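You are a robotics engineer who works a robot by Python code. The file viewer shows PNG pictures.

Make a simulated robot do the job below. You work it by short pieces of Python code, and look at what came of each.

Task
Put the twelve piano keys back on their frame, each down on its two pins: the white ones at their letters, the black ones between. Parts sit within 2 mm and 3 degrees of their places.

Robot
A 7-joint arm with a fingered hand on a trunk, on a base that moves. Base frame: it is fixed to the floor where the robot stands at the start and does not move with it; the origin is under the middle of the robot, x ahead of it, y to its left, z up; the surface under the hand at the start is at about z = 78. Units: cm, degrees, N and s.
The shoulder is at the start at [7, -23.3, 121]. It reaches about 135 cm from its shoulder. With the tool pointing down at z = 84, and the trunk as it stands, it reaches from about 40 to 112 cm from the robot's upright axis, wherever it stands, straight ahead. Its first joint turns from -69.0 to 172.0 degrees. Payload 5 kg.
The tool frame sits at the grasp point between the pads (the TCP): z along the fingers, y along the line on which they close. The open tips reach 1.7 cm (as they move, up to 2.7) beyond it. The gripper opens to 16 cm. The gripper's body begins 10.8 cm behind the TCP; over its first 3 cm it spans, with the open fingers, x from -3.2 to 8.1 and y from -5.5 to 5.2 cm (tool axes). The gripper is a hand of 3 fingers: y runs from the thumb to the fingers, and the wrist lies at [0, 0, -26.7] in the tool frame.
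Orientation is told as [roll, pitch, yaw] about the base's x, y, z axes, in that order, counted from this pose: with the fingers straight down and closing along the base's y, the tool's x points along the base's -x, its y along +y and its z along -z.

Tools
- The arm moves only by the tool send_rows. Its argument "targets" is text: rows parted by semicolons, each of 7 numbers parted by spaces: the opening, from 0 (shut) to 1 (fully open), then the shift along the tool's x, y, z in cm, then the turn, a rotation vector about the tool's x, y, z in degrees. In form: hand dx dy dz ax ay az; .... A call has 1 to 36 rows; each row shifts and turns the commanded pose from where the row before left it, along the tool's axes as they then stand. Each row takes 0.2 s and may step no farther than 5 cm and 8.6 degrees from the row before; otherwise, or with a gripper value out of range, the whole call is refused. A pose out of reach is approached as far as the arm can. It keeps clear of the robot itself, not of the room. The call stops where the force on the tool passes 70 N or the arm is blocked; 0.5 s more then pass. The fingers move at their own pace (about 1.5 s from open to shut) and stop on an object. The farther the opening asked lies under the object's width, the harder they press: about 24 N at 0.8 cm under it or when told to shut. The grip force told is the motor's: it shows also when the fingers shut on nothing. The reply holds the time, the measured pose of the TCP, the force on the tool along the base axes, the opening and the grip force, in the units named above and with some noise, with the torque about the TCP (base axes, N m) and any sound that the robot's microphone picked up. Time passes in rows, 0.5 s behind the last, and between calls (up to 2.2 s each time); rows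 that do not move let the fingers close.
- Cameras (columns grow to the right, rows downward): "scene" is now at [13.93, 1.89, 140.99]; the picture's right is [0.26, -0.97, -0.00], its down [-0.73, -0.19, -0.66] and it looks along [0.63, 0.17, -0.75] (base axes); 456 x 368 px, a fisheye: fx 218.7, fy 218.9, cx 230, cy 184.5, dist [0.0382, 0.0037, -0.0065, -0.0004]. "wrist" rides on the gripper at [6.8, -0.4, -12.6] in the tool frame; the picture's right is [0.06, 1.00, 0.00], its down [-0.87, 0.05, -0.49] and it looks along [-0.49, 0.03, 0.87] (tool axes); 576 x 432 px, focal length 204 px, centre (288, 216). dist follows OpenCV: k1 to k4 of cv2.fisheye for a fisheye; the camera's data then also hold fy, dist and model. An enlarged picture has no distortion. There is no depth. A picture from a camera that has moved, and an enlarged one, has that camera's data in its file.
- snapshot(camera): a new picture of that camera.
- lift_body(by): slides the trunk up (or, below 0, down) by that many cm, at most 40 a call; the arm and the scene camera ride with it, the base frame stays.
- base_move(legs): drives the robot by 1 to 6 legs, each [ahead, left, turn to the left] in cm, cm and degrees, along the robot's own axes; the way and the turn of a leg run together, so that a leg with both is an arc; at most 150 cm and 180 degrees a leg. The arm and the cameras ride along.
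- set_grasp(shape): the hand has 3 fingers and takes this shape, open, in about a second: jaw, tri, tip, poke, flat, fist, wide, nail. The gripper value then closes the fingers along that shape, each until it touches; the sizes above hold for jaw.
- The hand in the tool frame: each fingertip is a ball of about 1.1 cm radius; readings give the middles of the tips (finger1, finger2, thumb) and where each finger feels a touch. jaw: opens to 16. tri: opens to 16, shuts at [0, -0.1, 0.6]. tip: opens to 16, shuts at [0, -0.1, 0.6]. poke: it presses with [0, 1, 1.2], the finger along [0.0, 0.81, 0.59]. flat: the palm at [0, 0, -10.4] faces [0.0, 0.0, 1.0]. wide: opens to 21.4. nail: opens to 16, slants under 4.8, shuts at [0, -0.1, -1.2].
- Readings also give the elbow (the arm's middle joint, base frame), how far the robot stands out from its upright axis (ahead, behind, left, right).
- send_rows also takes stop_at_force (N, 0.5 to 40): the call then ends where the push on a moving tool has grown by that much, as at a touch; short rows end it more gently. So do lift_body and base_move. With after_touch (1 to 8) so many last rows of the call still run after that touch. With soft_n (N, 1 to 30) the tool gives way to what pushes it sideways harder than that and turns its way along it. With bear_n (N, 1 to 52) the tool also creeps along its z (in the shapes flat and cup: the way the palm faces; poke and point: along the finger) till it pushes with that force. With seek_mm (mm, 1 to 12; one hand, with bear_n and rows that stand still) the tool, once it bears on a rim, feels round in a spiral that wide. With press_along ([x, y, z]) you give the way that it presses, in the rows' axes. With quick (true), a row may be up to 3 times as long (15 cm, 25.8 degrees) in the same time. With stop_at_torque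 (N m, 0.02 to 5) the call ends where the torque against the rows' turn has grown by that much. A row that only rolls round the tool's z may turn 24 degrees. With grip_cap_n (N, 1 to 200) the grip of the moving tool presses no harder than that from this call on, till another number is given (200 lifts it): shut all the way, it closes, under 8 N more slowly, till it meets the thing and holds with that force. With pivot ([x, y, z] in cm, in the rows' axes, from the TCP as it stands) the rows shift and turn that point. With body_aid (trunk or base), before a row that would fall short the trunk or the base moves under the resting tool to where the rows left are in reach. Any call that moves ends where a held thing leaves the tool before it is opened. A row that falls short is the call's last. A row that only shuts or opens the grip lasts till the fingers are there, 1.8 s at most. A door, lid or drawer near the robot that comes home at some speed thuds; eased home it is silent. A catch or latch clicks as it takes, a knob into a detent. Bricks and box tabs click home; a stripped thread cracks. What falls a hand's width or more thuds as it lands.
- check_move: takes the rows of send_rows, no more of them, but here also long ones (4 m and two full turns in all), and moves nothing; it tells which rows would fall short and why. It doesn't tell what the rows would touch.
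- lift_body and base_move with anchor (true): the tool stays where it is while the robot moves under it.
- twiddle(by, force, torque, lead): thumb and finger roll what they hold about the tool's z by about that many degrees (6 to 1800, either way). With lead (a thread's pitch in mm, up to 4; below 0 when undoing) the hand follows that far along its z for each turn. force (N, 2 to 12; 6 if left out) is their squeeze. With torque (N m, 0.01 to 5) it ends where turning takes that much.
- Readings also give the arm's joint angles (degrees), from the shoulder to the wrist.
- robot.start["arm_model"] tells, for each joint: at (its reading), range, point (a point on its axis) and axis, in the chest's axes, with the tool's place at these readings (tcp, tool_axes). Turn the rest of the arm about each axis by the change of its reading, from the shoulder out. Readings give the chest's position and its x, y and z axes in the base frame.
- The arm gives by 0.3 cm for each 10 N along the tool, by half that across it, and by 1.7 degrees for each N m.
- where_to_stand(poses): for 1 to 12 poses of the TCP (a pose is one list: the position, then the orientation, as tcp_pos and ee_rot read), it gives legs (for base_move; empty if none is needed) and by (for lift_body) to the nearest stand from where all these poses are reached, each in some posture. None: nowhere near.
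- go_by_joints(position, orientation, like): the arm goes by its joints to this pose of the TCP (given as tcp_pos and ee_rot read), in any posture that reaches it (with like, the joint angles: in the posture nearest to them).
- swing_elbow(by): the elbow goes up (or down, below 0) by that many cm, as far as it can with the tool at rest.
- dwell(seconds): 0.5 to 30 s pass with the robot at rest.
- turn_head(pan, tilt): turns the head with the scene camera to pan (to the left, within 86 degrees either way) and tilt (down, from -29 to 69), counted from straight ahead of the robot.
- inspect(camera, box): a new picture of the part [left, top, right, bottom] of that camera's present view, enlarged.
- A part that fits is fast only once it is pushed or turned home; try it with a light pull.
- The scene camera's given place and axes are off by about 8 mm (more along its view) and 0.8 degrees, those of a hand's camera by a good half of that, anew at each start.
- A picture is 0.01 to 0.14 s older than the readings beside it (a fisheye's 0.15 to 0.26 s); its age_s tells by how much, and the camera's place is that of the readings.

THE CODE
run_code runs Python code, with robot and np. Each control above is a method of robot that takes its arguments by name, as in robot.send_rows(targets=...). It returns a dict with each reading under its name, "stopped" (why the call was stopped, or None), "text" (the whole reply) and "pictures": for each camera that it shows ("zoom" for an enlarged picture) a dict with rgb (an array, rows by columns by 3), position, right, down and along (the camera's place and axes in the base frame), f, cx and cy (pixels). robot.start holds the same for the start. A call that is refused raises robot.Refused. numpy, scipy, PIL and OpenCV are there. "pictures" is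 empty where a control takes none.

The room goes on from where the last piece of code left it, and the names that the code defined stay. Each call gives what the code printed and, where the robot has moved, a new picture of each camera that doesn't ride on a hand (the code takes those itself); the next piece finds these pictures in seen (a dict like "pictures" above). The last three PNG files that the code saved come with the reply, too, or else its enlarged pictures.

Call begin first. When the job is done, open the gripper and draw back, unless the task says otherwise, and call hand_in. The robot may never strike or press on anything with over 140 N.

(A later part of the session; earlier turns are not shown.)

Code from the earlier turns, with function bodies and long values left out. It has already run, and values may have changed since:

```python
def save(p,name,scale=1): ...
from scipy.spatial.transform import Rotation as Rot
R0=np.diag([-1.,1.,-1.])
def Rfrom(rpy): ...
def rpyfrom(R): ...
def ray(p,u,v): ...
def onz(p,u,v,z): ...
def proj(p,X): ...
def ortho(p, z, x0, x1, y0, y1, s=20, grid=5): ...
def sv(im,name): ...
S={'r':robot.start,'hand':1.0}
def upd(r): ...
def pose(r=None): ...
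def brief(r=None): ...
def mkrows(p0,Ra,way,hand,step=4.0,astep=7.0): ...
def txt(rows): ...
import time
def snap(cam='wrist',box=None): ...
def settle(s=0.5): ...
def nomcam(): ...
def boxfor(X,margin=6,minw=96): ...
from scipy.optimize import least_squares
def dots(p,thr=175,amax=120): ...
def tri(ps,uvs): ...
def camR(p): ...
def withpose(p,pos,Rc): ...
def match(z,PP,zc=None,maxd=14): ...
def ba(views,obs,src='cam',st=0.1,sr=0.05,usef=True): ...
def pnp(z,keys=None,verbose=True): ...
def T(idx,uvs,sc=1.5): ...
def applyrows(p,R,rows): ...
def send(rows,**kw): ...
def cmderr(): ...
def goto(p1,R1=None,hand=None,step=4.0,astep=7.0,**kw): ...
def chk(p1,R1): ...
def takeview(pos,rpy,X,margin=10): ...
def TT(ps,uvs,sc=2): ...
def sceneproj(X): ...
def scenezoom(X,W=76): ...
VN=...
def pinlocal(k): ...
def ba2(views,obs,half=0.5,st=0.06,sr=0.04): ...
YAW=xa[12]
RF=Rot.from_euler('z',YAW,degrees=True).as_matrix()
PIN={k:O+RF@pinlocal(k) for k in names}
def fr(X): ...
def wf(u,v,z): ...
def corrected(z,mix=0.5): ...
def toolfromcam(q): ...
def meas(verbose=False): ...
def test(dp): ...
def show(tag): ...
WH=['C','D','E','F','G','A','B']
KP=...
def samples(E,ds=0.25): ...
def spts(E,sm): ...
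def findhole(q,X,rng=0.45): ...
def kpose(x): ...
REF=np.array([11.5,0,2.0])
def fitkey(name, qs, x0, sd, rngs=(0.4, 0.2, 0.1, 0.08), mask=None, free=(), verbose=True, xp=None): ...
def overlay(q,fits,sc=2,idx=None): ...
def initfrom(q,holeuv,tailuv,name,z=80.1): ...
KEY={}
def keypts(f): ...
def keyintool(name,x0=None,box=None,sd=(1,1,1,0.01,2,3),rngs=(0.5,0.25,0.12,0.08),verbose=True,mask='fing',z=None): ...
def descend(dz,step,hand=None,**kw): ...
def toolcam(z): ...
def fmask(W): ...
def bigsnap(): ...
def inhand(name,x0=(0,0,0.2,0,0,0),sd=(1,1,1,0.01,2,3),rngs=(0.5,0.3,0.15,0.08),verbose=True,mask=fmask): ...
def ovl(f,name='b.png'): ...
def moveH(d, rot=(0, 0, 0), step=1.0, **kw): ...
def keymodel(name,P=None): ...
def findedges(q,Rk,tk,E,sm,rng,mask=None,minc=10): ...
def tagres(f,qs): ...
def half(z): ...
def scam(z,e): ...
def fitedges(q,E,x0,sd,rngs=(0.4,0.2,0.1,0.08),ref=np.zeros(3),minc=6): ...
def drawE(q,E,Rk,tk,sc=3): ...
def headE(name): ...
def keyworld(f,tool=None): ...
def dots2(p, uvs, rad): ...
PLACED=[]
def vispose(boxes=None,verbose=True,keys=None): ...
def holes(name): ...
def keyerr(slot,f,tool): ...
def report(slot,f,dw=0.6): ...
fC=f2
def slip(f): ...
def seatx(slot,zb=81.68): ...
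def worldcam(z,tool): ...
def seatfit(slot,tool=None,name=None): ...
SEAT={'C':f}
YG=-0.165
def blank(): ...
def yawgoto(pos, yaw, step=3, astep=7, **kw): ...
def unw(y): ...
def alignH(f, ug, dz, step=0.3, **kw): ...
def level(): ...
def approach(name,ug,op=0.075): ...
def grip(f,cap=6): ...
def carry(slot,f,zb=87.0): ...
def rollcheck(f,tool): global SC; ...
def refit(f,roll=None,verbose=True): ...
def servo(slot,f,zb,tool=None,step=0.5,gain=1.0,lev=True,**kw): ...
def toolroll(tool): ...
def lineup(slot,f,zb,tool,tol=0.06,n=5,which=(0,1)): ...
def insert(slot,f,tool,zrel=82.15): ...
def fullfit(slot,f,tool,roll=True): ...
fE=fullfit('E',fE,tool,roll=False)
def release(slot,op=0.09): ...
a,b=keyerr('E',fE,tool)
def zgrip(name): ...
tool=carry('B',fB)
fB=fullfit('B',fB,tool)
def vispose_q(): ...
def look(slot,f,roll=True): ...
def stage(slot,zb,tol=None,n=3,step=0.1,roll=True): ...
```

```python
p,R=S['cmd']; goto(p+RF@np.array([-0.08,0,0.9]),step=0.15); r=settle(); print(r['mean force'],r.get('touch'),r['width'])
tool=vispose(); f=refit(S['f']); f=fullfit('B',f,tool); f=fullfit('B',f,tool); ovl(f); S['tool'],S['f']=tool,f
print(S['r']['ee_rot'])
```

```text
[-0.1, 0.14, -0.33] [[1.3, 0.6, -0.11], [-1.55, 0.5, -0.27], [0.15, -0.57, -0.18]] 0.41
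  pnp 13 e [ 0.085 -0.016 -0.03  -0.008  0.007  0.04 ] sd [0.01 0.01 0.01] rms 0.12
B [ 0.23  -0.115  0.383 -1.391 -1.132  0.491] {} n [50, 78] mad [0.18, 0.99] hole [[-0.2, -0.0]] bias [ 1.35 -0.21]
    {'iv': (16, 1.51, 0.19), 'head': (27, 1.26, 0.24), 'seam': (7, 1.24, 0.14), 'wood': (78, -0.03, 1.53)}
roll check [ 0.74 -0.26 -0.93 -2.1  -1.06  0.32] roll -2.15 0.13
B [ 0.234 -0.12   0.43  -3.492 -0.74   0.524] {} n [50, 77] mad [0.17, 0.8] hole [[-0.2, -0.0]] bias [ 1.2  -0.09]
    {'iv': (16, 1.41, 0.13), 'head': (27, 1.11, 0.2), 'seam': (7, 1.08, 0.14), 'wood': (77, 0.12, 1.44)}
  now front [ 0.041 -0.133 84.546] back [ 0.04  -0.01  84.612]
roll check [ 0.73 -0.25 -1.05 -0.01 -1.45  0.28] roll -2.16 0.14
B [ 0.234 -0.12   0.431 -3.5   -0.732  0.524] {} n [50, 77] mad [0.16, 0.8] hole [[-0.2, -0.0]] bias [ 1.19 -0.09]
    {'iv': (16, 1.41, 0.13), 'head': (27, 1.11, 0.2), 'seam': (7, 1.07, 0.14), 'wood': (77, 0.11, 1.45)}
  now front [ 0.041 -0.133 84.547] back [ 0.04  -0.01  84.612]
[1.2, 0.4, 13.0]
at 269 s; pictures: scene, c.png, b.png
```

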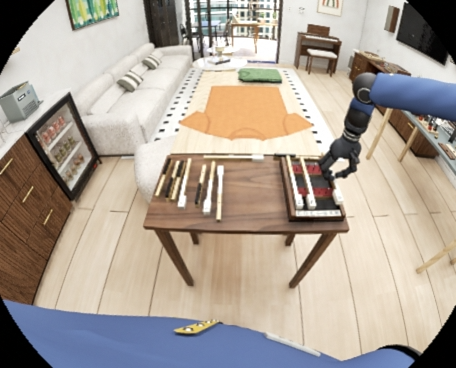

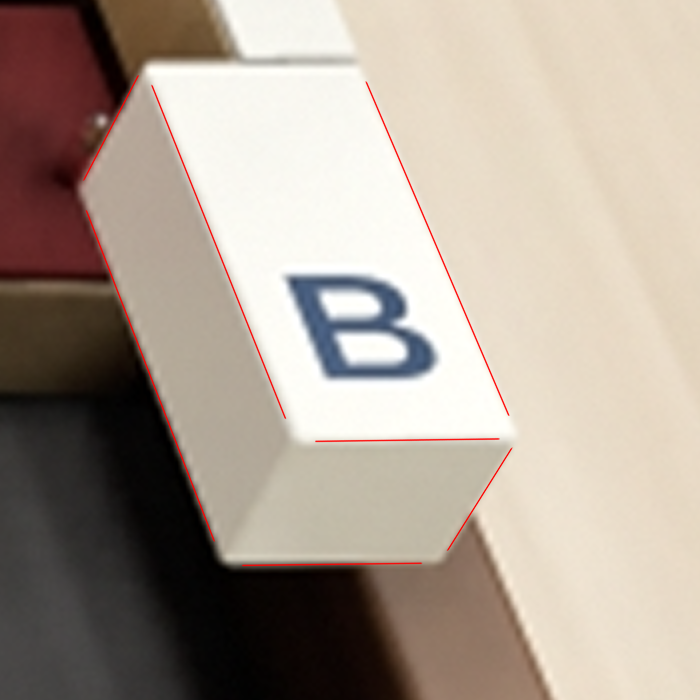

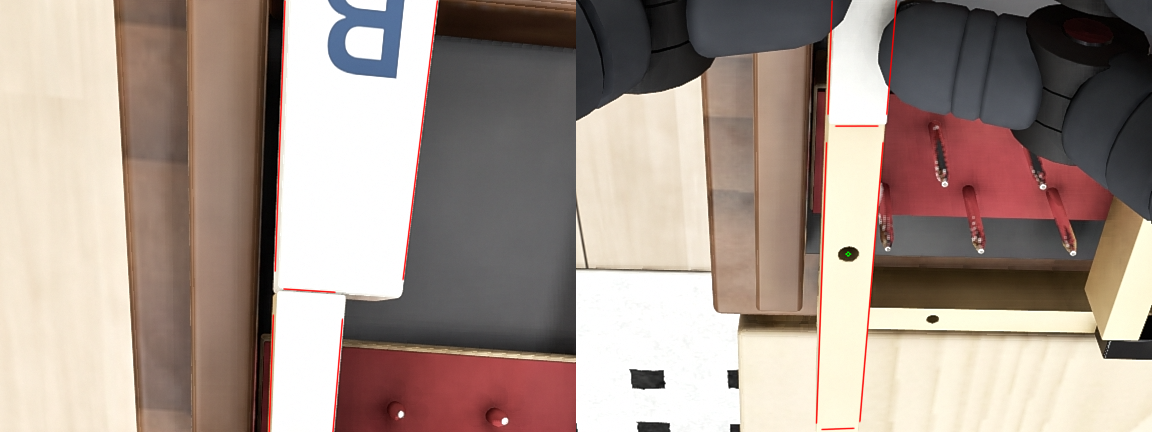

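```python
def fitkey(name,qs,x0,sd,rngs=(0.4,0.2,0.1,0.08),mask=None,free=(),verbose=True,xp=None,usehole=True):
    x0=np.array(x0,float); sd=np.array(sd,float); xp=x0 if xp is None else np.array(xp,float)
    P=dict(KP); E,hole=keymodel(name); nE=len(E); nf=len(free)
    y=np.concatenate([x0,[P[k] for k in free],np.zeros(nE)]); sm=samples(E); ej=np.array([j for j,t in sm])
    def unpack(y):
        Pp=dict(KP); Pp.update({k:y[6+i] for i,k in enumerate(free)}); Rk,t=kpose(y); return Rk,t-Rk@REF,Pp
    for rng in rngs:
        Rk,tk,Pp=unpack(y); E,hole=keymodel(name,Pp); X=spts(E,sm)
        minc=np.array([30 if E[j][3]==1 else (12 if E[j][3]==0 else 8) for j in ej])
        ob=[findedges(q,Rk,tk,E,sm,rng,mask,minc) for q in qs]; ho=[findhole(q,Rk@hole+tk) if usehole else None for q in qs]
        ck_=Rk.T@(qs[0]['position']-tk); sb=[]
        for a,b,inn,pol,tag in E:
            if tag in('head','iv','wood','eb'):
                out=-(ck_-a)@inn; vis=out*2.0/(ck_[2]-a[2]+2.0)*qs[0]['f']/np.linalg.norm(ck_-(a+b)/2)
                sb.append(1.5 if (-1.0<vis<5 or (tag=='head' and vis>0)) else (0.6 if tag=='eb' else 0.3))
            else: sb.append({'seam':0.15,'ivend':0.4,'tail':0.3,'front':0.5}.get(tag,0.3))
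        sb=np.array(sb)
        def parts(y):
            Rk,tk,Pp=unpack(y); 
            if free: E,hl=keymodel(name,Pp); W=spts(E,sm)@Rk.T+tk
            else: W=X@Rk.T+tk; hl=hole
            r=[(((proj(q,W)-uv)*n2).sum(1)-y[6+nf+ej])[ok] for q,(uv,n2,ok) in zip(qs,ob)]
            hr=[proj(q,Rk@hl+tk)-h for q,h in zip(qs,ho) if h is not None]
            return r,hr
        wt=None
        for it in range(4):
            r,hr=parts(y); rr=np.concatenate(r)
            c=max(0.5,rng*8) if it else 1e3
            wt=1/np.sqrt(1+(rr/c)**2)**2
            def res(y):
                r,hr=parts(y); return np.concatenate([np.concatenate(r)*wt/0.4]+[h/0.15 for h in hr]+[(y[:6]-xp)/sd,y[6+nf:]/sb])
            if it==0 and rng!=rngs[0]: continue
            s=least_squares(res,y,max_nfev=6); y=s.x
    r,hr=parts(y); Rk,tk,Pp=unpack(y)
    try: sdv=np.sqrt(np.diag(np.linalg.inv(s.jac.T@s.jac)))[:6]
    except Exception: sdv=None
    eb={}
    for j in range(nE):
        n=sum(int((ok&(ej==j)).sum()) for _,_,ok in ob)
        if n: eb[E[j][4]+('L' if E[j][2][1]<0 else 'R' if E[j][2][1]>0 else '')]=(n,round(float(y[6+nf+j]),1))
    if verbose: print(name,np.round(y[:6],3),'sd',np.round(sdv[[0,1,2,4,5]],3),{k:round(float(Pp[k]),3) for k in free},'hole',[np.round(h,1).tolist() for h in hr],eb)
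    return dict(x=y[:6],R=Rk,t=tk,P=Pp,ob=ob,ho=ho,name=name,eb=eb,sd=sdv)
_km=keymodel
def keymodel(name,P=None,_km=_km):
    E,h=_km(name,P); return [(a,b,i,(0 if t=='tail' else p),t) for a,b,i,p,t in E],h
def refit(f,roll=None,verbose=True):
    x=f['x'].copy()
    if roll is not None: x[3]=roll
    return inhand(f['name'],x,sd=(.3,.3,.2,0.001,2,1),rngs=(0.3,0.2,0.15,0.1),verbose=verbose)
t=time.time(); f=refit(S['f']); print(time.time()-t); a,b=keyerr('B',f,S['tool']); print(np.round(a,3),np.round(b,3)); ovl(f)
for ff in (fE,fC): 
    if 'qs' in ff: fitkey(ff['name'],ff['qs'],ff['x'],(.3,.3,.2,0.001,2,1),rngs=(0.3,0.2,0.15,0.1),mask=fmask); print(np.round(ff['x'],3))
```

```text
B [ 0.25  -0.106  0.411 -3.5   -0.788  0.454] sd [0.003 0.004 0.027 0.211 0.03 ] {} hole [[-0.0, 0.0]] {'headL': (14, -0.2), 'ivL': (8, 0.4), 'woodL': (22, 0.1), 'headR': (13, 2.7), 'ivR': (8, 2.4), 'woodR': (31, 2.8), 'seam': (7, 0.0)}
3.3210315704345703
[ 0.059 -0.114 84.523] [ 0.058 -0.005 84.599]
E [ 1.094 -0.183  0.237 -0.068 -0.323  0.044] sd [0.004 0.002 0.015 0.104 0.016] {} hole [[-0.0, -0.0]] {'headL': (17, 0.1), 'ivL': (4, -0.1), 'woodL': (32, 0.0), 'headR': (16, 0.1), 'ivR': (5, -0.0), 'woodR': (28, -0.1), 'seam': (7, 0.0), 'ivend': (5, -0.2)}
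[ 1.092 -0.182  0.241 -0.068 -0.279  0.061]
at 269 s; pictures: b.png
```

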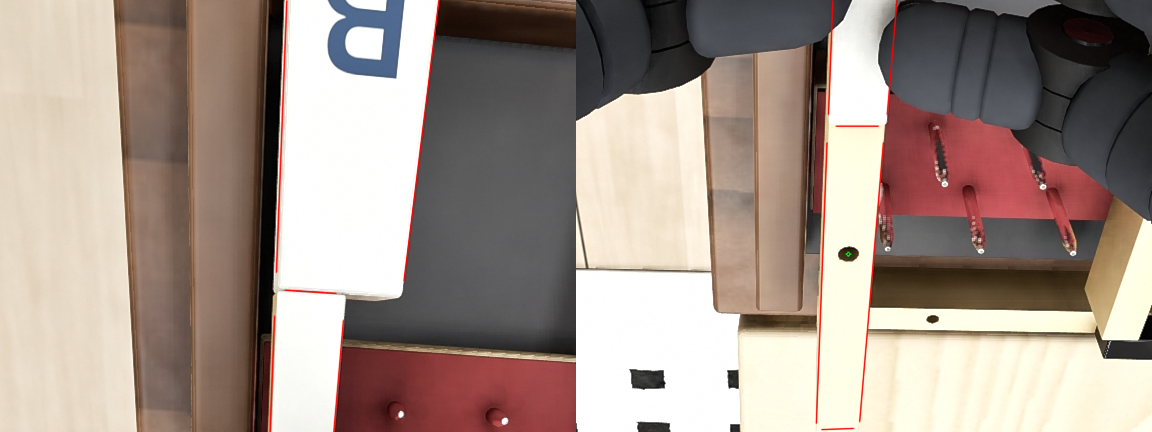

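```python
def servo(slot,f,zb,tool=None,step=0.5,gain=0.7,rgain=0.8,**kw):
    tool=tool or vispose(); a,b=keyerr(slot,f,tool); hf,hb=holes(f['name'])
    Rk,tk=keyworld(f,tool); mid=Rk@(hf+hb)/2+tk
    rv=RF.T@Rot.from_matrix(RF@Rk.T).as_rotvec()
    Rz=Rot.from_rotvec(RF@rv*rgain).as_matrix()
    e=(a+b)/2; d=-(e-(1-gain)*np.clip(e,-0.12,0.12)); d[2]=zb-e[2]
    dp=Rz@(tool[0]-mid)+mid-tool[0]+RF@d
    p,R=S['cmd']; return goto(p+dp,Rz@R,step=step,**kw)
def loaded():
    F=S['F']; return np.hypot(F[0],F[1])>1.3 or F[2]>0.7
def lower(slot,plan,roll=True,maxit=22):
    # plan: list of (height, tolerance to be met there before going on)
    i=0; tries=0; z=plan[0][0]
    for it in range(maxit):
        servo(slot,S['f'],z,S['tool'],step=0.3 if z>84.4 else 0.1,stop_at_force=2.8); look(slot,S['f'],roll)
        a,b,hd=S['err']; zz=(a[2]+b[2])/2; err=max(abs(a[:2]).max(),abs(b[:2]).max(),abs(hd)*0.8)
        assert max(S['dz'])<0.3 and S['f']['x'][2]>zgrip(S['f']['name'])-0.2,'moved in the pinch'
        if loaded() or max(S['dz'])>0.1:
            tries+=1; z=max(zz+0.1,z); print('   loaded, stay at',round(z,2)); assert tries<5,'stuck'; continue
        if zz>plan[i][0]+0.15 or (err>plan[i][1] and tries<3):
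            tries+=1; z=plan[i][0]; assert tries<7,'no progress'; continue
        assert err<plan[i][1]+0.06,'off line'
        i+=1; tries=0
        if i==len(plan): return True
        z=plan[i][0]
    raise AssertionError('too many steps')
S['f']=refit(f,-2.8); 
lower('B',[(84.45,0.07),(83.7,0.08),(82.9,0.08),(82.15,0.15)],roll=False)
ovl(S['f'])
```

```text
B [ 0.25  -0.105  0.396 -2.8   -0.899  0.443] sd [0.003 0.004 0.027 0.211 0.03 ] {} hole [[-0.0, 0.0]] {'headL': (14, -0.2), 'ivL': (8, 0.4), 'woodL': (22, 0.0), 'headR': (13, 2.7), 'ivR': (8, 2.4), 'woodR': (31, 2.8), 'seam': (7, 0.0)}
B pins 12 sd [0.011 0.01 ] front [ 0.08 -0.1  84.54] back [ 0.08 -0.1  84.48] nose v -0.11 | inhand [ 0.25 -0.11  0.41 -2.8  -0.77  0.45] F [-0.06, -0.23, -0.28] w 0.41 dz [ 0.02 -0.  ]
B pins 12 sd [0.013 0.011] front [-0.01  0.08 84.52] back [-0.01  0.08 84.52] nose v 0.08 | inhand [ 0.25 -0.11  0.4  -2.8  -0.83  0.45] F [0.15, 0.36, -0.37] w 0.41 dz [-0.01 -0.  ]
B pins 11 sd [0.011 0.011] front [-0.04  0.08 84.34] back [-0.04  0.08 84.35] nose v 0.07 | inhand [ 0.25 -0.1   0.4  -2.8  -0.86  0.45] F [-0.34, -0.14, -0.39] w 0.41 dz [-0.01  0.  ]
B pins 12 sd [0.01 0.01] front [-0.09 -0.08 84.41] back [-0.09 -0.08 84.42] nose v -0.08 | inhand [ 0.25 -0.11  0.41 -2.8  -0.81  0.45] F [-0.23, 0.07, -0.26] w 0.41 dz [ 0.01 -0.  ]
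B pins 12 sd [0.01  0.009] front [ 0.02 -0.13 83.71] back [ 0.02 -0.09 83.79] nose v -0.16 | inhand [ 0.25 -0.11  0.44 -2.8  -1.11  0.57] F [-0.71, 0.95, 0.14] w 0.41 dz [0.01 0.07]
B pins 12 sd [0.01 0.01] front [-0.01 -0.09 83.82] back [-0.02 -0.21 83.45] nose v -0.00 | inhand [ 0.25 -0.2   0.4  -2.8   0.57 -0.35] F [-0.27, 0.03, -0.64] w 0.34 dz [ 0.08 -0.27]
B pins 12 sd [0.012 0.01 ] front [-0.06  0.13 83.52] back [-0.06 -0.07 83.6 ] nose v 0.26 | inhand [ 0.26 -0.19  0.34 -2.8  -0.46 -1.07] F [1.81, -0.15, -0.97] w 0.27 dz [-0.12  0.07]
   loaded, stay at 83.7
B pins 11 sd [0.011 0.01 ] front [ 0.05  0.06 83.79] back [ 0.05 -0.05 83.85] nose v 0.13 | inhand [ 0.25 -0.2   0.33 -2.8  -0.42 -1.06] F [0.16, 0.02, -0.45] w 0.27 dz [-0.01 -0.01]
B pins 12 sd [0.011 0.01 ] front [-0.03 -0.14 82.86] back [-0.03 -0.14 82.92] nose v -0.14 | inhand [ 0.25 -0.22  0.34 -2.8  -0.53 -1.04] F [0.19, -0.04, -0.84] w 0.29 dz [-0.01  0.02]
B pins 11 sd [0.011 0.01 ] front [ 0.01 -0.03 82.93] back [ 0.01 -0.1  82.9 ] nose v 0.01 | inhand [ 0.25 -0.22  0.34 -2.8  -0.54 -1.32] F [0.48, -0.27, -0.42] w 0.29 dz [0.01 0.  ]
B pins 12 sd [0.01 0.01] front [-0.03  0.04 82.93] back [-0.03 -0.09 82.87] nose v 0.13 | inhand [ 0.25 -0.23  0.39 -2.8  -0.4  -1.95] F [0.52, -0.86, -0.27] w 0.29 dz [0.06 0.02]
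B pins 13 sd [0.011 0.009] front [-0.01  0.01 82.74] back [-0.01 -0.08 82.86] nose v 0.07 | inhand [ 0.25 -0.23  0.33 -2.8  -0.8  -2.12] F [0.54, -1.33, -0.44] w 0.29 dz [-0.08 -0.  ]
   loaded, stay at 82.9
B pins 13 sd [0.011 0.011] front [-0.02  0.02 82.93] back [-0.02 -0.07 82.92] nose v 0.09 | inhand [ 0.24 -0.25  0.33 -2.8  -0.86 -2.98] F [-0.03, -0.43, -0.35] w 0.25 dz [-0.  0.]
STOP stopped in row 7: the force on the tool changed by as much as was asked; the commanded pose now lies on the row's line, as far along as the tool got
B pins 11 sd [0.01 0.01] front [-0.05  0.1  82.7 ] back [-0.05 -0.05 82.61] nose v 0.20 | inhand [ 0.24 -0.25  0.36 -2.8  -0.54 -3.29] F [0.55, -0.53, 0.28] w 0.26 dz [ 0.05 -0.02]
STOP stopped in row 3: the force on the tool changed by as much as was asked; the commanded pose now lies on the row's line, as far along as the tool got
B pins 11 sd [0.01 0.01] front [-0.06  0.04 82.67] back [-0.06 -0.07 82.63] nose v 0.10 | inhand [ 0.24 -0.26  0.35 -2.8  -0.61 -3.27] F [0.98, -0.2, -0.89] w 0.26 dz [-0.01  0.  ]
STOP stopped in row 6: the force on the tool changed by as much as was asked; the commanded pose now lies on the row's line, as far along as the tool got
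B pins 11 sd [0.012 0.009] front [-0.    0.02 82.36] back [-0.    0.03 82.34] nose v 0.01 | inhand [ 0.24 -0.26  0.41 -2.8  -0.38 -3.01] F [0.49, -1.23, -0.8] w 0.26 dz [0.07 0.03]
   loaded, stay at 82.45
B pins 12 sd [0.011 0.011] front [ 0.02  0.06 82.49] back [ 0.02  0.02 82.47] nose v 0.08 | inhand [ 0.24 -0.26  0.37 -2.8  -0.48 -3.22] F [0.48, -0.7, -0.73] w 0.26 dz [-0.04 -0.03]
STOP stopped in row 4: the force on the tool changed by as much as was asked; the commanded pose now lies on the row's line, as far along as the tool got
B pins 12 sd [0.012 0.012] front [ 0.03 -0.03 82.17] back [ 0.03 -0.02 82.17] nose v -0.04 | inhand [ 0.24 -0.26  0.36 -2.8  -0.56 -3.05] F [0.13, -0.99, -0.82] w 0.24 dz [-0.02  0.  ]
at 298 s; pictures: scene, b.png
```

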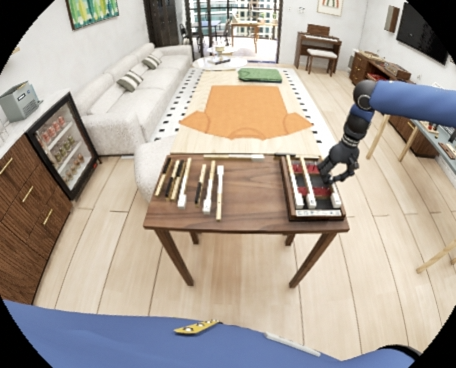

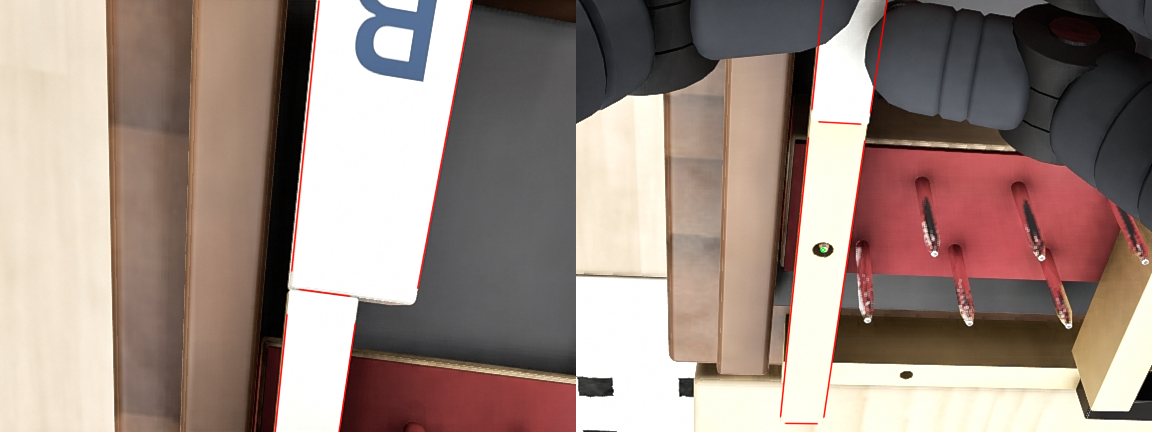

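```python
f=release('B')
def seatfit(slot,tool=None,name=None,verbose=True):
    tool=tool or vispose(verbose=False); name=name or (slot if slot in WH else 'K'); x0=seatx(slot); Rk,t=kpose(x0); f0=dict(name=name,R=Rk,t=t-Rk@REF)
    z=snap(box=boxfor(keypts(f0),4)); q=worldcam(z,tool)
    f=fitkey(name,[q],x0,[.3,.3,.5,0.01,1.5,1],rngs=(0.2,0.12,0.08),verbose=False,usehole=False); f['q']=q
    hf,hb=holes(name); a=fr(f['R']@hf+f['t'])-fr(PIN['F'+slot])*[1,1,0]; b=fr(f['R']@hb+f['t'])-fr(PIN['B'+slot])*[1,1,0]
    print('seat',slot,'front',np.round(a,2),'back',np.round(b,2),f['eb']); return f
f=seatfit('B')
```

```text
released 1.52 None [0.02, -0.15, -0.43]
  pnp 15 e [ 0.142 -0.054 -0.009  0.007  0.012 -0.002] sd [0.01 0.01 0.01] rms 0.11
seat B front [ 0.02 -0.02 81.7 ] back [ 0.02  0.03 81.69] {'wood': (77, 0.18, 0.24), 'iv': (74, 0.27, 0.28), 'head': (34, 0.27, 0.28), 'seam': (7, -0.01, 0.19), 'tail': (7, -0.0, 0.08)}
seat B front [ 0.02 -0.02 81.7 ] back [ 0.02  0.03 81.69] {'headL': (17, 0.0), 'ivL': (37, 0.0), 'woodL': (37, 0.0), 'headR': (17, 0.5), 'ivR': (37, 0.5), 'woodR': (40, 0.4), 'seam': (7, 0.0), 'tail': (7, -0.0)}
at 302 s; pictures: scene, a.png, b.png
```

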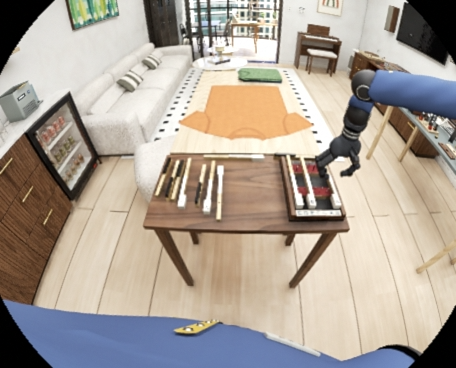

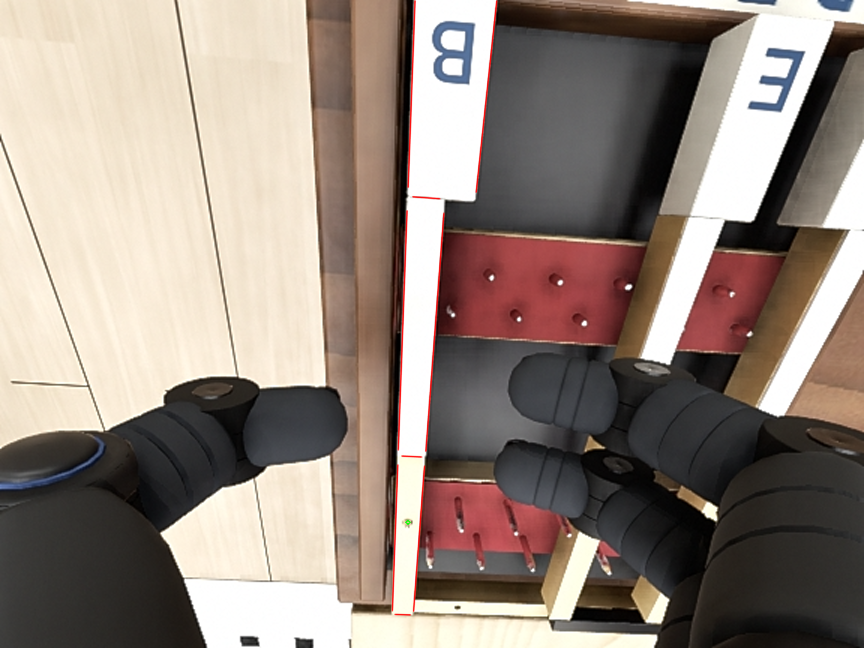

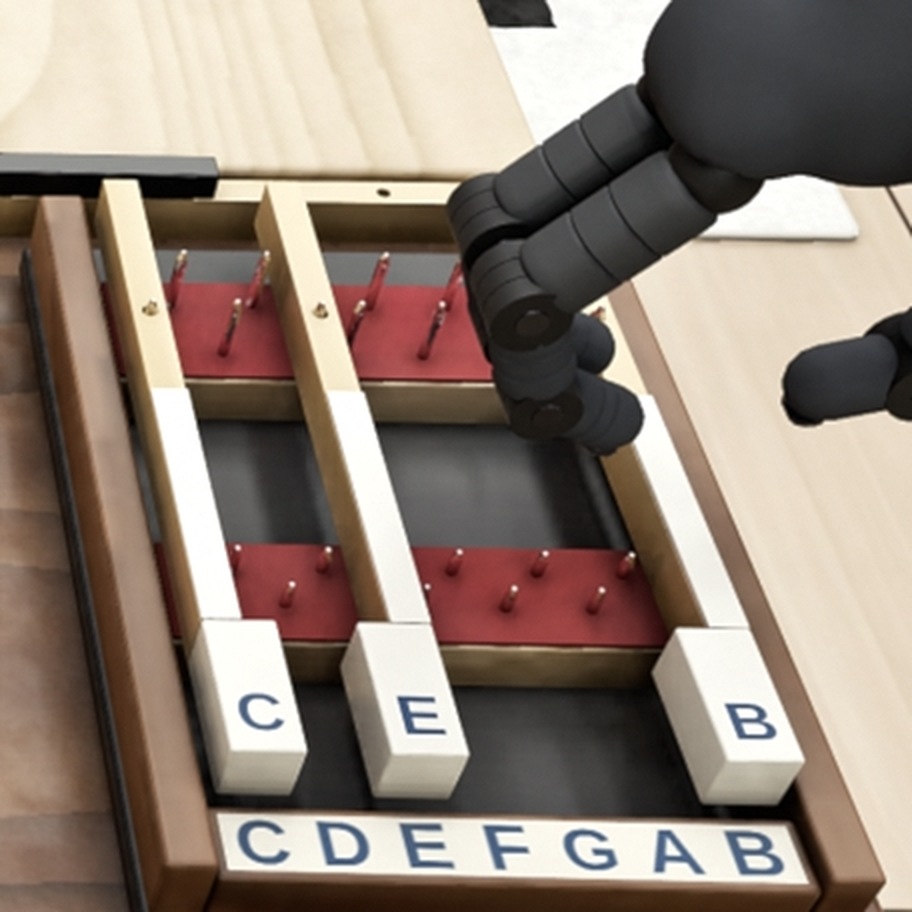

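```python
goto(wf(4,-10,89),Rfrom([0,0,YAW]),step=2); settle()
t0=vispose(verbose=False); print(fr(t0[0]),len(S['vis']['used']),S['r']['joint angles'])
for by,kw in [(-0.5,{}),(-0.8,{}),(-0.8,{'stop_at_force':3}),(0.3,{}),(1.8,{})]:
    r=upd(robot.lift_body(by=by,**kw)); tc=r['clock']; r=settle(); t1=vispose(verbose=False)
    print(by,np.round(fr(t1[0])-fr(t0[0]),3),np.round(Rot.from_matrix(t1[1]@t0[1].T).as_rotvec(degrees=True),2),r['joint angles'],r['clock'],r['trunk travel left (down, up)']); t0=t1
blank()
```

```text
[ 4.06160878 -9.71544727 88.87160788] 17 [112.7, 33.3, -117.3, 108.1, -70.4, 13.3, 59.5]
-0.5 [-0.041 -0.056 -0.506] [0.08 0.04 0.02] [112.7, 33.3, -117.4, 108.1, -70.2, 13.2, 59.5] 304.8 [-59.2, 34.8]
-0.8 [ 0.009 -0.008 -0.827] [ 0.01 -0.05 -0.02] [112.8, 33.3, -117.6, 108.1, -70.1, 13.3, 59.5] 306.1 [-58.4, 35.6]
-0.8 [ 0.018  0.037 -0.74 ] [-0.08  0.   -0.01] [112.9, 33.2, -117.5, 108.1, -70.2, 13.5, 59.5] 307.7 [-57.6, 36.4]
0.3 [-0.032 -0.021  0.261] [ 0.04 -0.03  0.01] [113.1, 33.3, -117.4, 108.2, -70.3, 13.6, 59.5] 308.7 [-57.9, 36.1]
1.8 [0.003 0.018 1.786] [0.02 0.01 0.01] [112.9, 33.3, -117.4, 108.1, -70.3, 13.4, 59.5] 310.2 [-59.7, 34.3]
at 310 s; pictures: scene, z.png
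```

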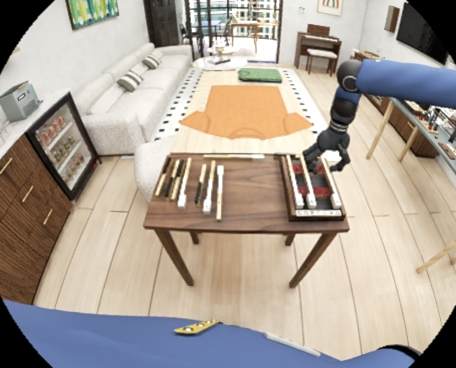

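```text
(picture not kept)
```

```python
def lift(by,**kw):
    r=upd(robot.lift_body(by=float(by),**kw))
    if r['stopped']: print('STOP',r['stopped']); S['cmd']=pose()
    else: S['cmd']=(S['cmd'][0]+np.array([0,0,by]),S['cmd'][1])
    return r
def series(fn,n,tag):
    global t0
    out=[]
    for i in range(n):
        dz=-0.7 if i%4<2 else 0.7
        fn(dz); settle(); t1=vispose(verbose=False); out.append(np.r_[fr(t1[0])-fr(t0[0])-[0,0,dz],Rot.from_matrix(t1[1]@t0[1].T).as_rotvec(degrees=True)[2]]); t0=t1
    out=np.array(out); print(tag,'rms step',np.round(np.sqrt((out**2).mean(0)),3)); print(np.round(np.cumsum(out,0).T,2))
series(lambda dz: lift(dz),8,'lift')
series(lambda dz: goto(S['cmd'][0]+[0,0,dz],step=1.0),8,'1 row')
series(lambda dz: goto(S['cmd'][0]+[0,0,dz],step=0.1),8,'7 rows')
blank()
```

```text
lift rms step [0.031 0.037 0.031 0.021]
[[ 0.06  0.04  0.04  0.    0.01  0.03  0.02  0.05]
 [-0.01  0.03  0.   -0.04 -0.   -0.03 -0.02  0.04]
 [-0.03 -0.02 -0.    0.03  0.01 -0.01  0.03 -0.01]
 [-0.01 -0.01  0.02 -0.03 -0.03 -0.01 -0.   -0.02]]
1 row rms step [0.049 0.051 0.047 0.007]
[[-0.06  0.   -0.04 -0.01  0.03 -0.    0.04 -0.01]
 [-0.03 -0.   -0.02  0.07  0.04  0.01 -0.02  0.08]
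 [-0.02  0.05 -0.   -0.06  0.    0.05  0.03  0.05]
 [ 0.   -0.01  0.01  0.01  0.01  0.02  0.02  0.02]]
7 rows rms step [0.058 0.066 0.093 0.011]
[[ 0.04  0.07  0.01  0.06  0.01 -0.02 -0.12 -0.04]
 [-0.1  -0.09 -0.13 -0.14 -0.19 -0.13 -0.24 -0.14]
 [-0.01 -0.09 -0.05  0.04 -0.05 -0.18 -0.02 -0.03]
 [-0.01 -0.03 -0.01 -0.01 -0.01 -0.02 -0.03 -0.03]]
at 348 s; pictures: scene, z.png
```

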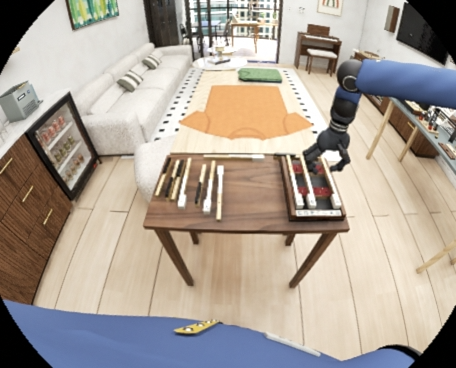

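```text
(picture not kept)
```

```python
ZG={'v':0.32}
def zgrip(name): return ZG['v'] if name in WH else ZG['v']+0.2-(KP['ebz']-2.0)
def approach(name,ug,op=0.075,zpre=4.5):
    k=KEY[name]; G=k['R']@np.array([ug,0,2.0])+k['t']; yaw=unw(k['x'][5]); zg=zgrip(name)
    p,R=S['cmd']
    if p[2]<89: goto([p[0],p[1],90],step=2)
    send([[0.2,0,0,0,0,0,0]])
    yawgoto([G[0],G[1],90],yaw); goto([G[0],G[1],80.1-zg+zpre],step=2); settle()
    e=S['r']['ee_rot']; goto(S['cmd'][0],Rot.from_euler('z',e[2],degrees=True).as_matrix()@Rot.from_euler('xy',[-e[0],-e[1]],degrees=True).as_matrix()@Rot.from_euler('z',-e[2],degrees=True).as_matrix()@S['cmd'][1]); settle()
    z=snap(box=[140,0,440,300]); q=toolcam(z)
    p,R=toolfromcam(corrected(z)); RH=R@R0.T
    x0=[*(RH.T@(k['R']@REF+k['t']-p)),*Rot.from_matrix(RH.T@k['R']).as_euler('xyz',degrees=True)]
    f=fitkey(name,[q],x0,(.5,.5,.15,0.01,.3,2),rngs=(0.5,0.3,0.15,0.1)); sv(overlay(q,[f],1.5),'a.png')
    send([[op,0,0,0,0,0,0]])
    alignH(f,ug,0.7,step=1.5)
    kw=dict(sd=(.5,.5,.2,0.01,.3,2),rngs=(0.4,0.25,0.12,0.1),verbose=False)
    f=inhand(name,(11.5-ug,YG,zg-0.7,0,0,0),**kw)
    for i in range(4):
        P_=f['R']@np.array([ug,0,2.0])+f['t']
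        if abs(P_[1]-YG)>0.07 or abs(f['x'][5])>0.3: r=alignH(f,ug,0 if i else 0.7,step=1.0)
        if i==0:
            f=inhand(name,f['x'],**kw); P_=f['R']@np.array([ug,0,2.0])+f['t']
        if i==0 or (abs(P_[1]-YG)<=0.07 and abs(f['x'][5])<=0.3): lift(P_[2]-zg,stop_at_force=3); r=settle()
        f=inhand(name,(11.5-ug,YG,zg,0,0,0),**kw)
        P_=f['R']@np.array([ug,0,2.0])+f['t']
        print('  grip point',np.round(P_-[0,YG,zg],3),'yaw',round(f['x'][5],2),'touch',r.get('touch'),'F',r['mean force'],'w',r['width'],r['ee_rot'])
        if abs(P_[1]-YG)<0.1 and abs(P_[2]-zg)<0.045: break
    print(np.round(f['x'],3),f['eb']); ovl(f); return f
fG=approach('G',11.2,0.07)
SC=snap('scene'); zs=scenezoom(pose()[0],50); save(zs,'c.png',1.5)
```

```text
G [ 0.137  0.277 -4.179  0.019  0.035 -0.393] sd [0.009 0.008 0.033 0.19  0.036] {} hole [[0.0, 0.0]] {'headL': (18, 0.1), 'ivL': (37, 0.1), 'woodL': (40, 0.0), 'headR': (17, 0.2), 'ivR': (37, 0.3), 'woodR': (40, 0.3), 'seam': (7, 0.0), 'ivend': (7, 0.0), 'tail': (7, 0.1)}
  grip point [-0.04   0.102 -0.027] yaw 0.13 touch None F [-0.06, -0.1, 0.04] w 1.19 [-0.1, 0.2, -165.3]
  grip point [ 0.029 -0.081  0.072] yaw 0.13 touch None F [0.04, 0.05, -0.18] w 1.19 [-0.1, 0.2, -165.3]
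  grip point [ 0.003 -0.064 -0.023] yaw -0.38 touch None F [0.13, -0.15, 0.07] w 1.19 [-0.2, 0.3, -164.8]
[ 0.303 -0.231  0.298  0.    -0.207 -0.38 ] {'headL': (14, 0.1), 'ivL': (7, -0.1), 'woodL': (40, -0.0), 'headR': (13, 0.1), 'ivR': (8, -0.0), 'woodR': (40, -0.2), 'seam': (7, 0.0), 'tail': (7, 0.0)}
at 366 s; pictures: scene, a.png, b.png, c.png
```

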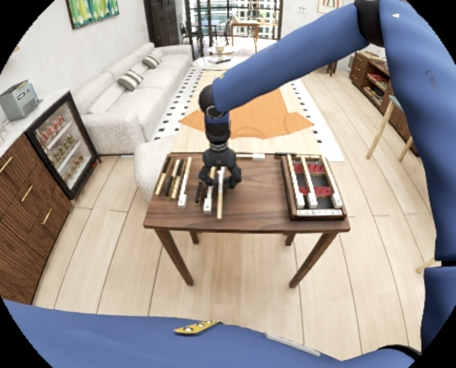

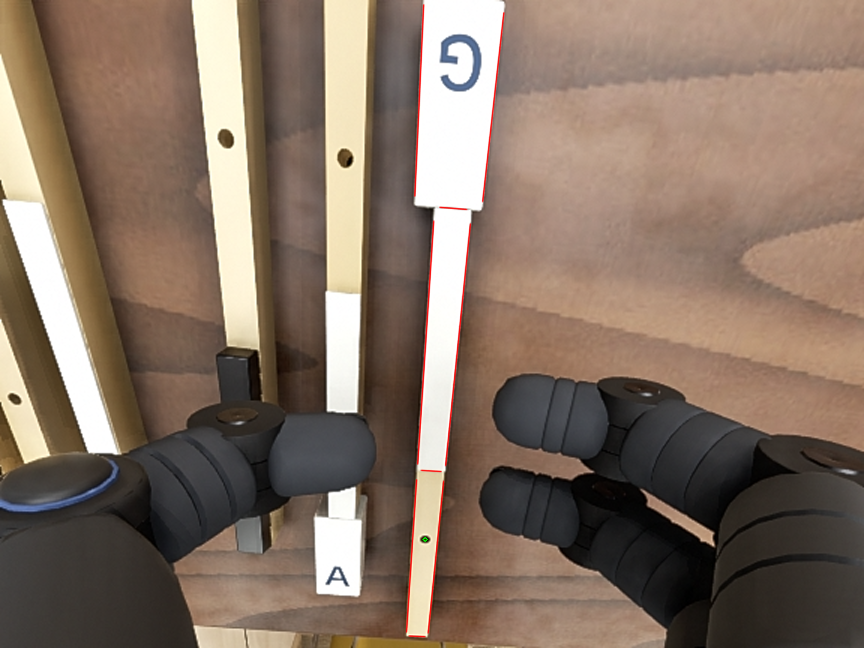

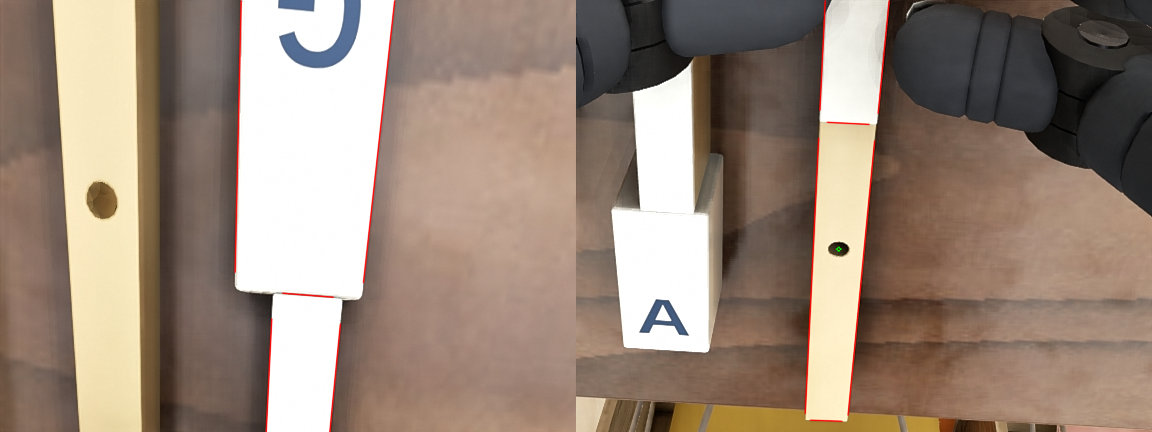

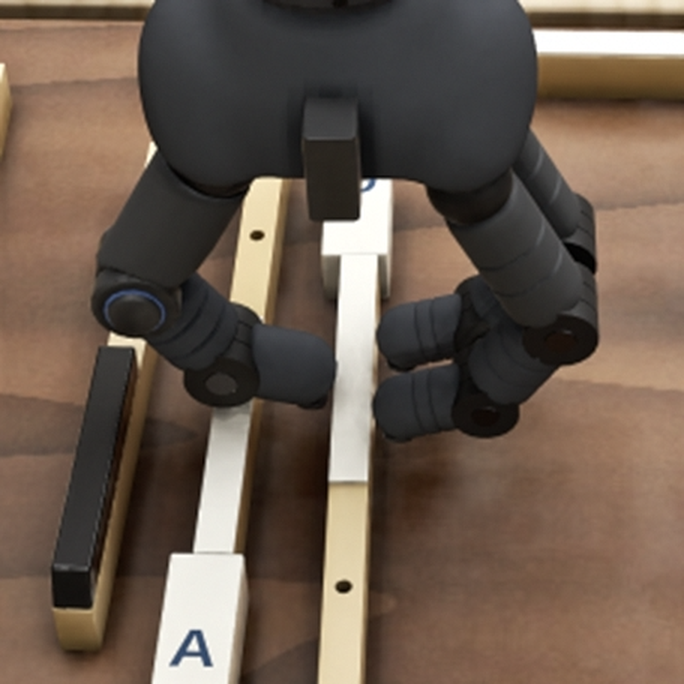

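```python
def grip(f,cap=6):
    name=f['name']
    r=send([[0.0,0,0,0,0,0,0]]*3,grip_cap_n=cap); print('closed w',r['width'],'g',r['grasp_force'],'touch',r.get('touch'),r['mean force'])
    assert len(r.get('touch') or [])==3 and all(t is not None for t in r['touch']), 'not three touches'
    moveH([0,0,0.7],step=0.15); r=settle(); 
    g=inhand(name,f['x'],sd=(.5,.5,.3,0.01,1.5,2),rngs=(0.4,0.25,0.12,0.1)); print('  lifted',r['width'],r['mean force'])
    ovl(g); assert abs(g['x'][2]-f['x'][2])<0.2, 'key slipped'
    return g
def carry(slot,f,zb=86.0):
    p,R=S['cmd']; goto([p[0],p[1],90],step=1.0)
    hf,hb=holes(f['name']); b=f['R']@hb+f['t']
    Ry=Rot.from_euler('z',YAW-f['x'][5],degrees=True).as_matrix()
    tgt=PIN['B'+slot]*[1,1,0]+[0,0,zb]-Ry@b
    yawgoto([tgt[0],tgt[1],90],YAW-f['x'][5],step=1.5,astep=4)
    goto(tgt,step=1.0)
    S['f']=f; return look(slot,f)
def errof():
    a,b,hd=S['err']; return max(abs(a[:2]).max(),abs(b[:2]).max(),abs(hd)*0.8)
def lineup(slot,z=84.5,tol=0.04,n=12):
    for i in range(n):
        a,b,hd=S['err']; Rk,_=keyworld(S['f'],S['tool']); rv=RF.T@Rot.from_matrix(RF@Rk.T).as_rotvec(degrees=True)
        if errof()<tol+0.002*i and abs(b[2]-z)<0.15 and abs(rv[:2]).max()<0.7: return True
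        servo(slot,S['f'],z,S['tool'],step=2.0,gain=0.85,rgain=1.0 if i==0 else 0.7); look(slot,S['f'],roll=(i<2))
    return False
fG=grip(fG,6)
carry('G',fG); print(lineup('G')); ovl(S['f'])
```

```text
closed w 0.48 g 6.0 touch [[1.7, 0.54, -0.2], [-1.27, 0.51, -0.22], [-0.17, -0.74, -0.25]] [0.16, 0.02, 0.67]
G [ 0.303 -0.175  0.276  0.    -0.53  -0.03 ] sd [0.003 0.002 0.012 0.071 0.014] {} hole [[-0.0, 0.0]] {'headL': (14, 0.1), 'ivL': (7, -0.1), 'woodL': (40, -0.1), 'headR': (13, 0.1), 'ivR': (8, 0.0), 'woodR': (40, -0.2), 'seam': (7, 0.0), 'tail': (7, 0.0)}
  lifted 0.43 [0.21, -0.06, -1.14]
G pins 15 sd [0.011 0.012] front [ 0.16  0.14 85.76] back [ 0.16  0.23 85.77] nose v 0.08 | inhand [ 0.31 -0.16  0.22  1.9  -0.   -0.02] F [0.31, 0.18, -0.32] w 0.31 dz [-0.02 -0.12]
G pins 15 sd [0.01  0.011] front [-0.01  0.14 84.47] back [-0.01  0.05 84.49] nose v 0.19 | inhand [ 0.31 -0.16  0.22  1.78 -0.02 -0.03] F [0.29, 0.07, -0.16] w 0.31 dz [0. 0.]
G pins 15 sd [0.009 0.011] front [-0.09  0.   84.47] back [-0.09 -0.   84.46] nose v 0.01 | inhand [ 0.31 -0.16  0.23  1.73 -0.   -0.03] F [0.39, 0.05, -0.34] w 0.31 dz [0. 0.]
G pins 16 sd [0.009 0.011] front [-0.08  0.01 84.47] back [-0.08  0.   84.45] nose v 0.01 | inhand [ 0.31 -0.16  0.23  1.73 -0.   -0.04] F [0.01, 0.04, -0.35] w 0.31 dz [ 0. -0.]
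G pins 15 sd [0.01  0.011] front [ 0.03 -0.02 84.54] back [ 0.03 -0.02 84.52] nose v -0.02 | inhand [ 0.31 -0.16  0.22  1.73 -0.01 -0.04] F [-0.19, 0.2, -0.65] w 0.31 dz [-0.  0.]
True
at 388 s; pictures: scene, c.png, b.png
```

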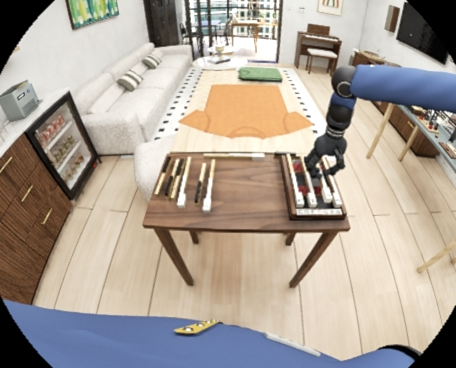

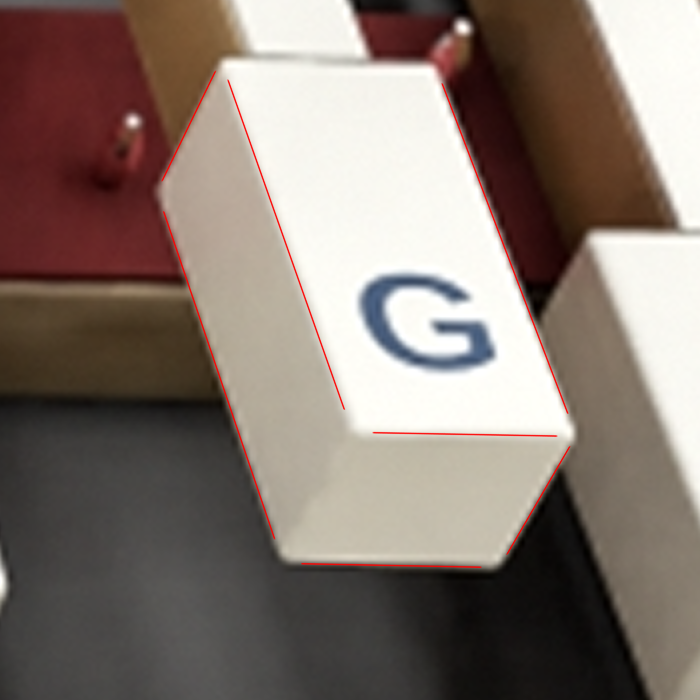

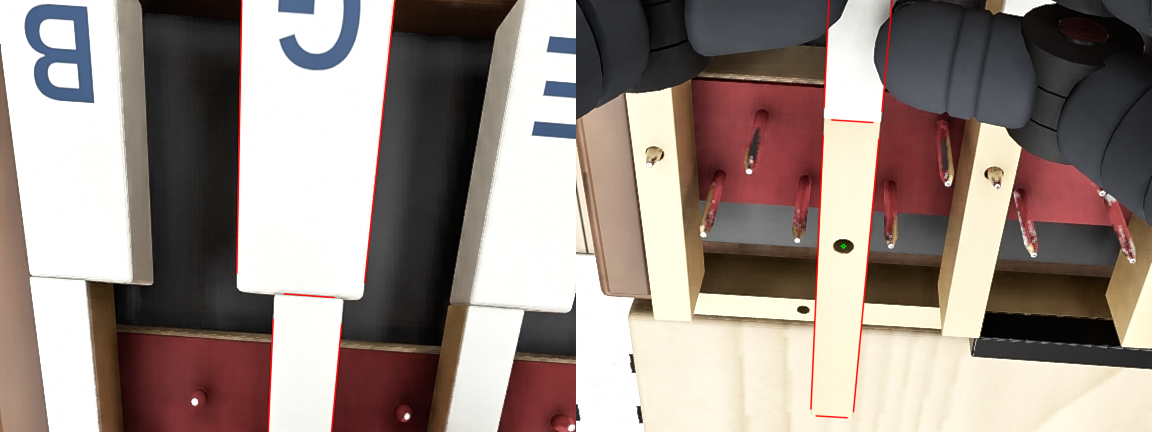

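```python
def drop(slot,z,roll=False):
    a,b,hd=S['err']; lift(z-(a[2]+b[2])/2,stop_at_force=3.0); look(slot,S['f'],roll)
    ok=not loaded() and max(S['dz'])<0.12 and abs((S['err'][0][2]+S['err'][1][2])/2-z)<0.2
    return ok
ok=drop('G',83.4)
if ok and errof()<0.09: ok=drop('G',82.15)
print(ok); ovl(S['f'])
```

```text
STOP the force on the tool changed by as much as was asked; the commanded pose is now the measured one
G pins 15 sd [0.009 0.014] front [ 0.07 -0.06 83.32] back [ 0.05  0.06 83.85] nose v -0.13 | inhand [ 0.3  -0.1   0.28  1.73 -2.68  0.34] F [-0.16, 0.15, 0.23] w 0.37 dz [-0.13  0.4 ]
False
at 390 s; pictures: scene, b.png
```

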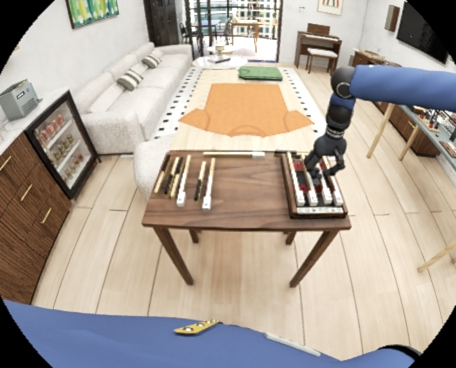

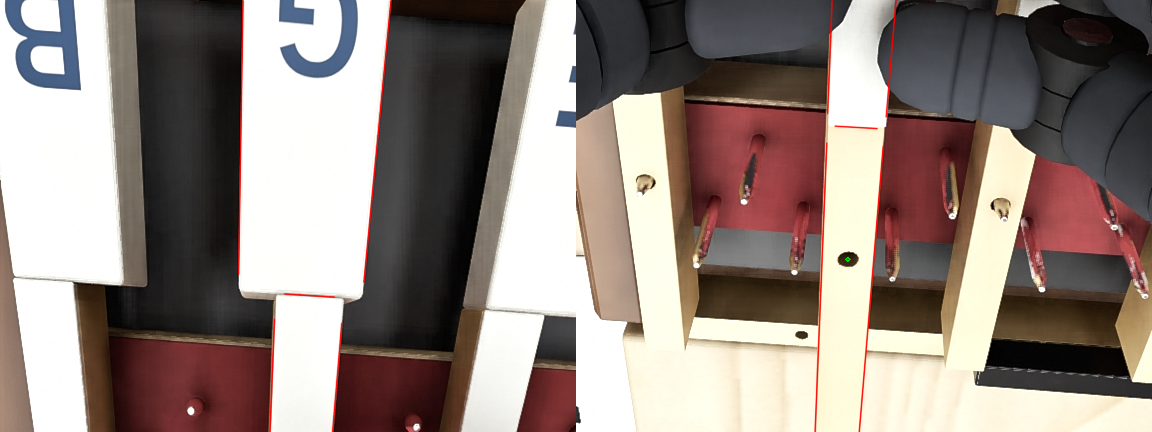

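```python
look('G',S['f'],True)
servo('G',S['f'],83.9,S['tool'],step=2.0,gain=0.9,rgain=0.8); look('G',S['f'],True)
print(S['r'].get('touch'),S['r']['ee_rot'])
```

```text
G pins 15 sd [0.008 0.01 ] front [ 0.   -0.17 83.38] back [ 0.   -0.09 83.59] nose v -0.22 | inhand [ 0.3  -0.14  0.24 -0.29 -1.13  0.25] F [0.02, 0.47, -0.04] w 0.36 dz [ 0.07 -0.24]
G pins 15 sd [0.009 0.01 ] front [ 0.05 -0.02 83.89] back [ 0.05 -0.03 83.85] nose v -0.02 | inhand [ 0.3  -0.14  0.24  0.29 -0.8   0.19] F [-0.13, 0.22, -0.36] w 0.34 dz [ 0.02 -0.05]
[[1.64, 0.44, -0.12], [-1.57, 0.51, -0.07], [0.05, -0.7, -0.2]] [0.0, 1.0, 12.8]
at 392 s; pictures: scene, c.png
```

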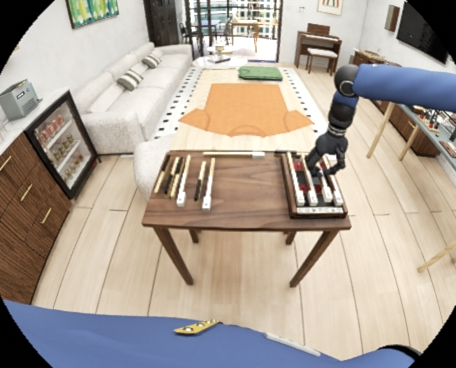

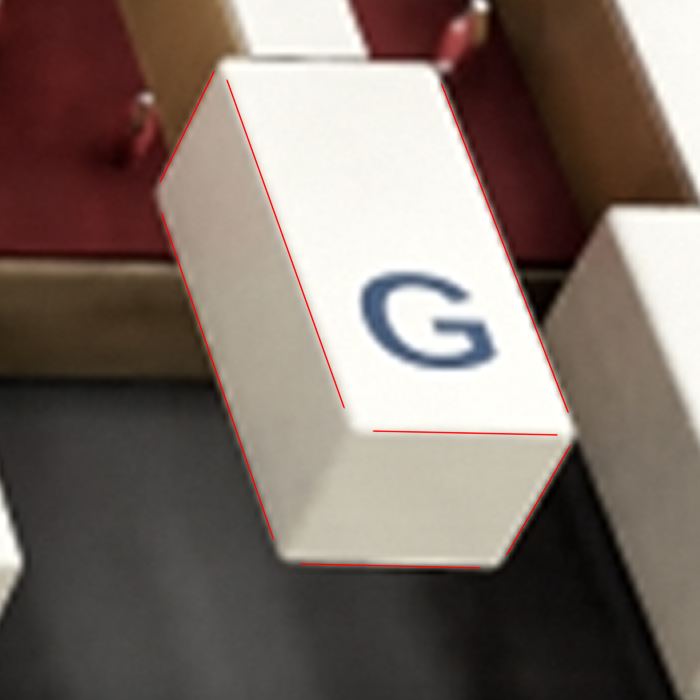

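```python
def step1(slot,z,gain=0.8,roll=True,rgain=0.5):
    servo(slot,S['f'],z,S['tool'],step=2.0,gain=gain,rgain=rgain); look(slot,S['f'],roll)
    return not loaded() and max(S['dz'])<0.12
ok=step1('G',83.3)
if ok: ok=step1('G',82.85)
print(ok)
```

```text
G pins 16 sd [0.011 0.011] front [-0.04  0.07 83.38] back [-0.04  0.03 83.32] nose v 0.10 | inhand [ 0.3  -0.14  0.23 -0.3  -0.69  0.06] F [-0.18, -0.15, -0.4] w 0.34 dz [ 0.   -0.02]
G pins 15 sd [0.008 0.01 ] front [ 0.   -0.01 82.82] back [ 0.    0.03 82.78] nose v -0.03 | inhand [ 0.3  -0.14  0.23 -0.16 -0.59  0.12] F [-0.32, 0.03, -0.58] w 0.34 dz [ 0.01 -0.01]
True
at 394 s; pictures: scene, c.png
```

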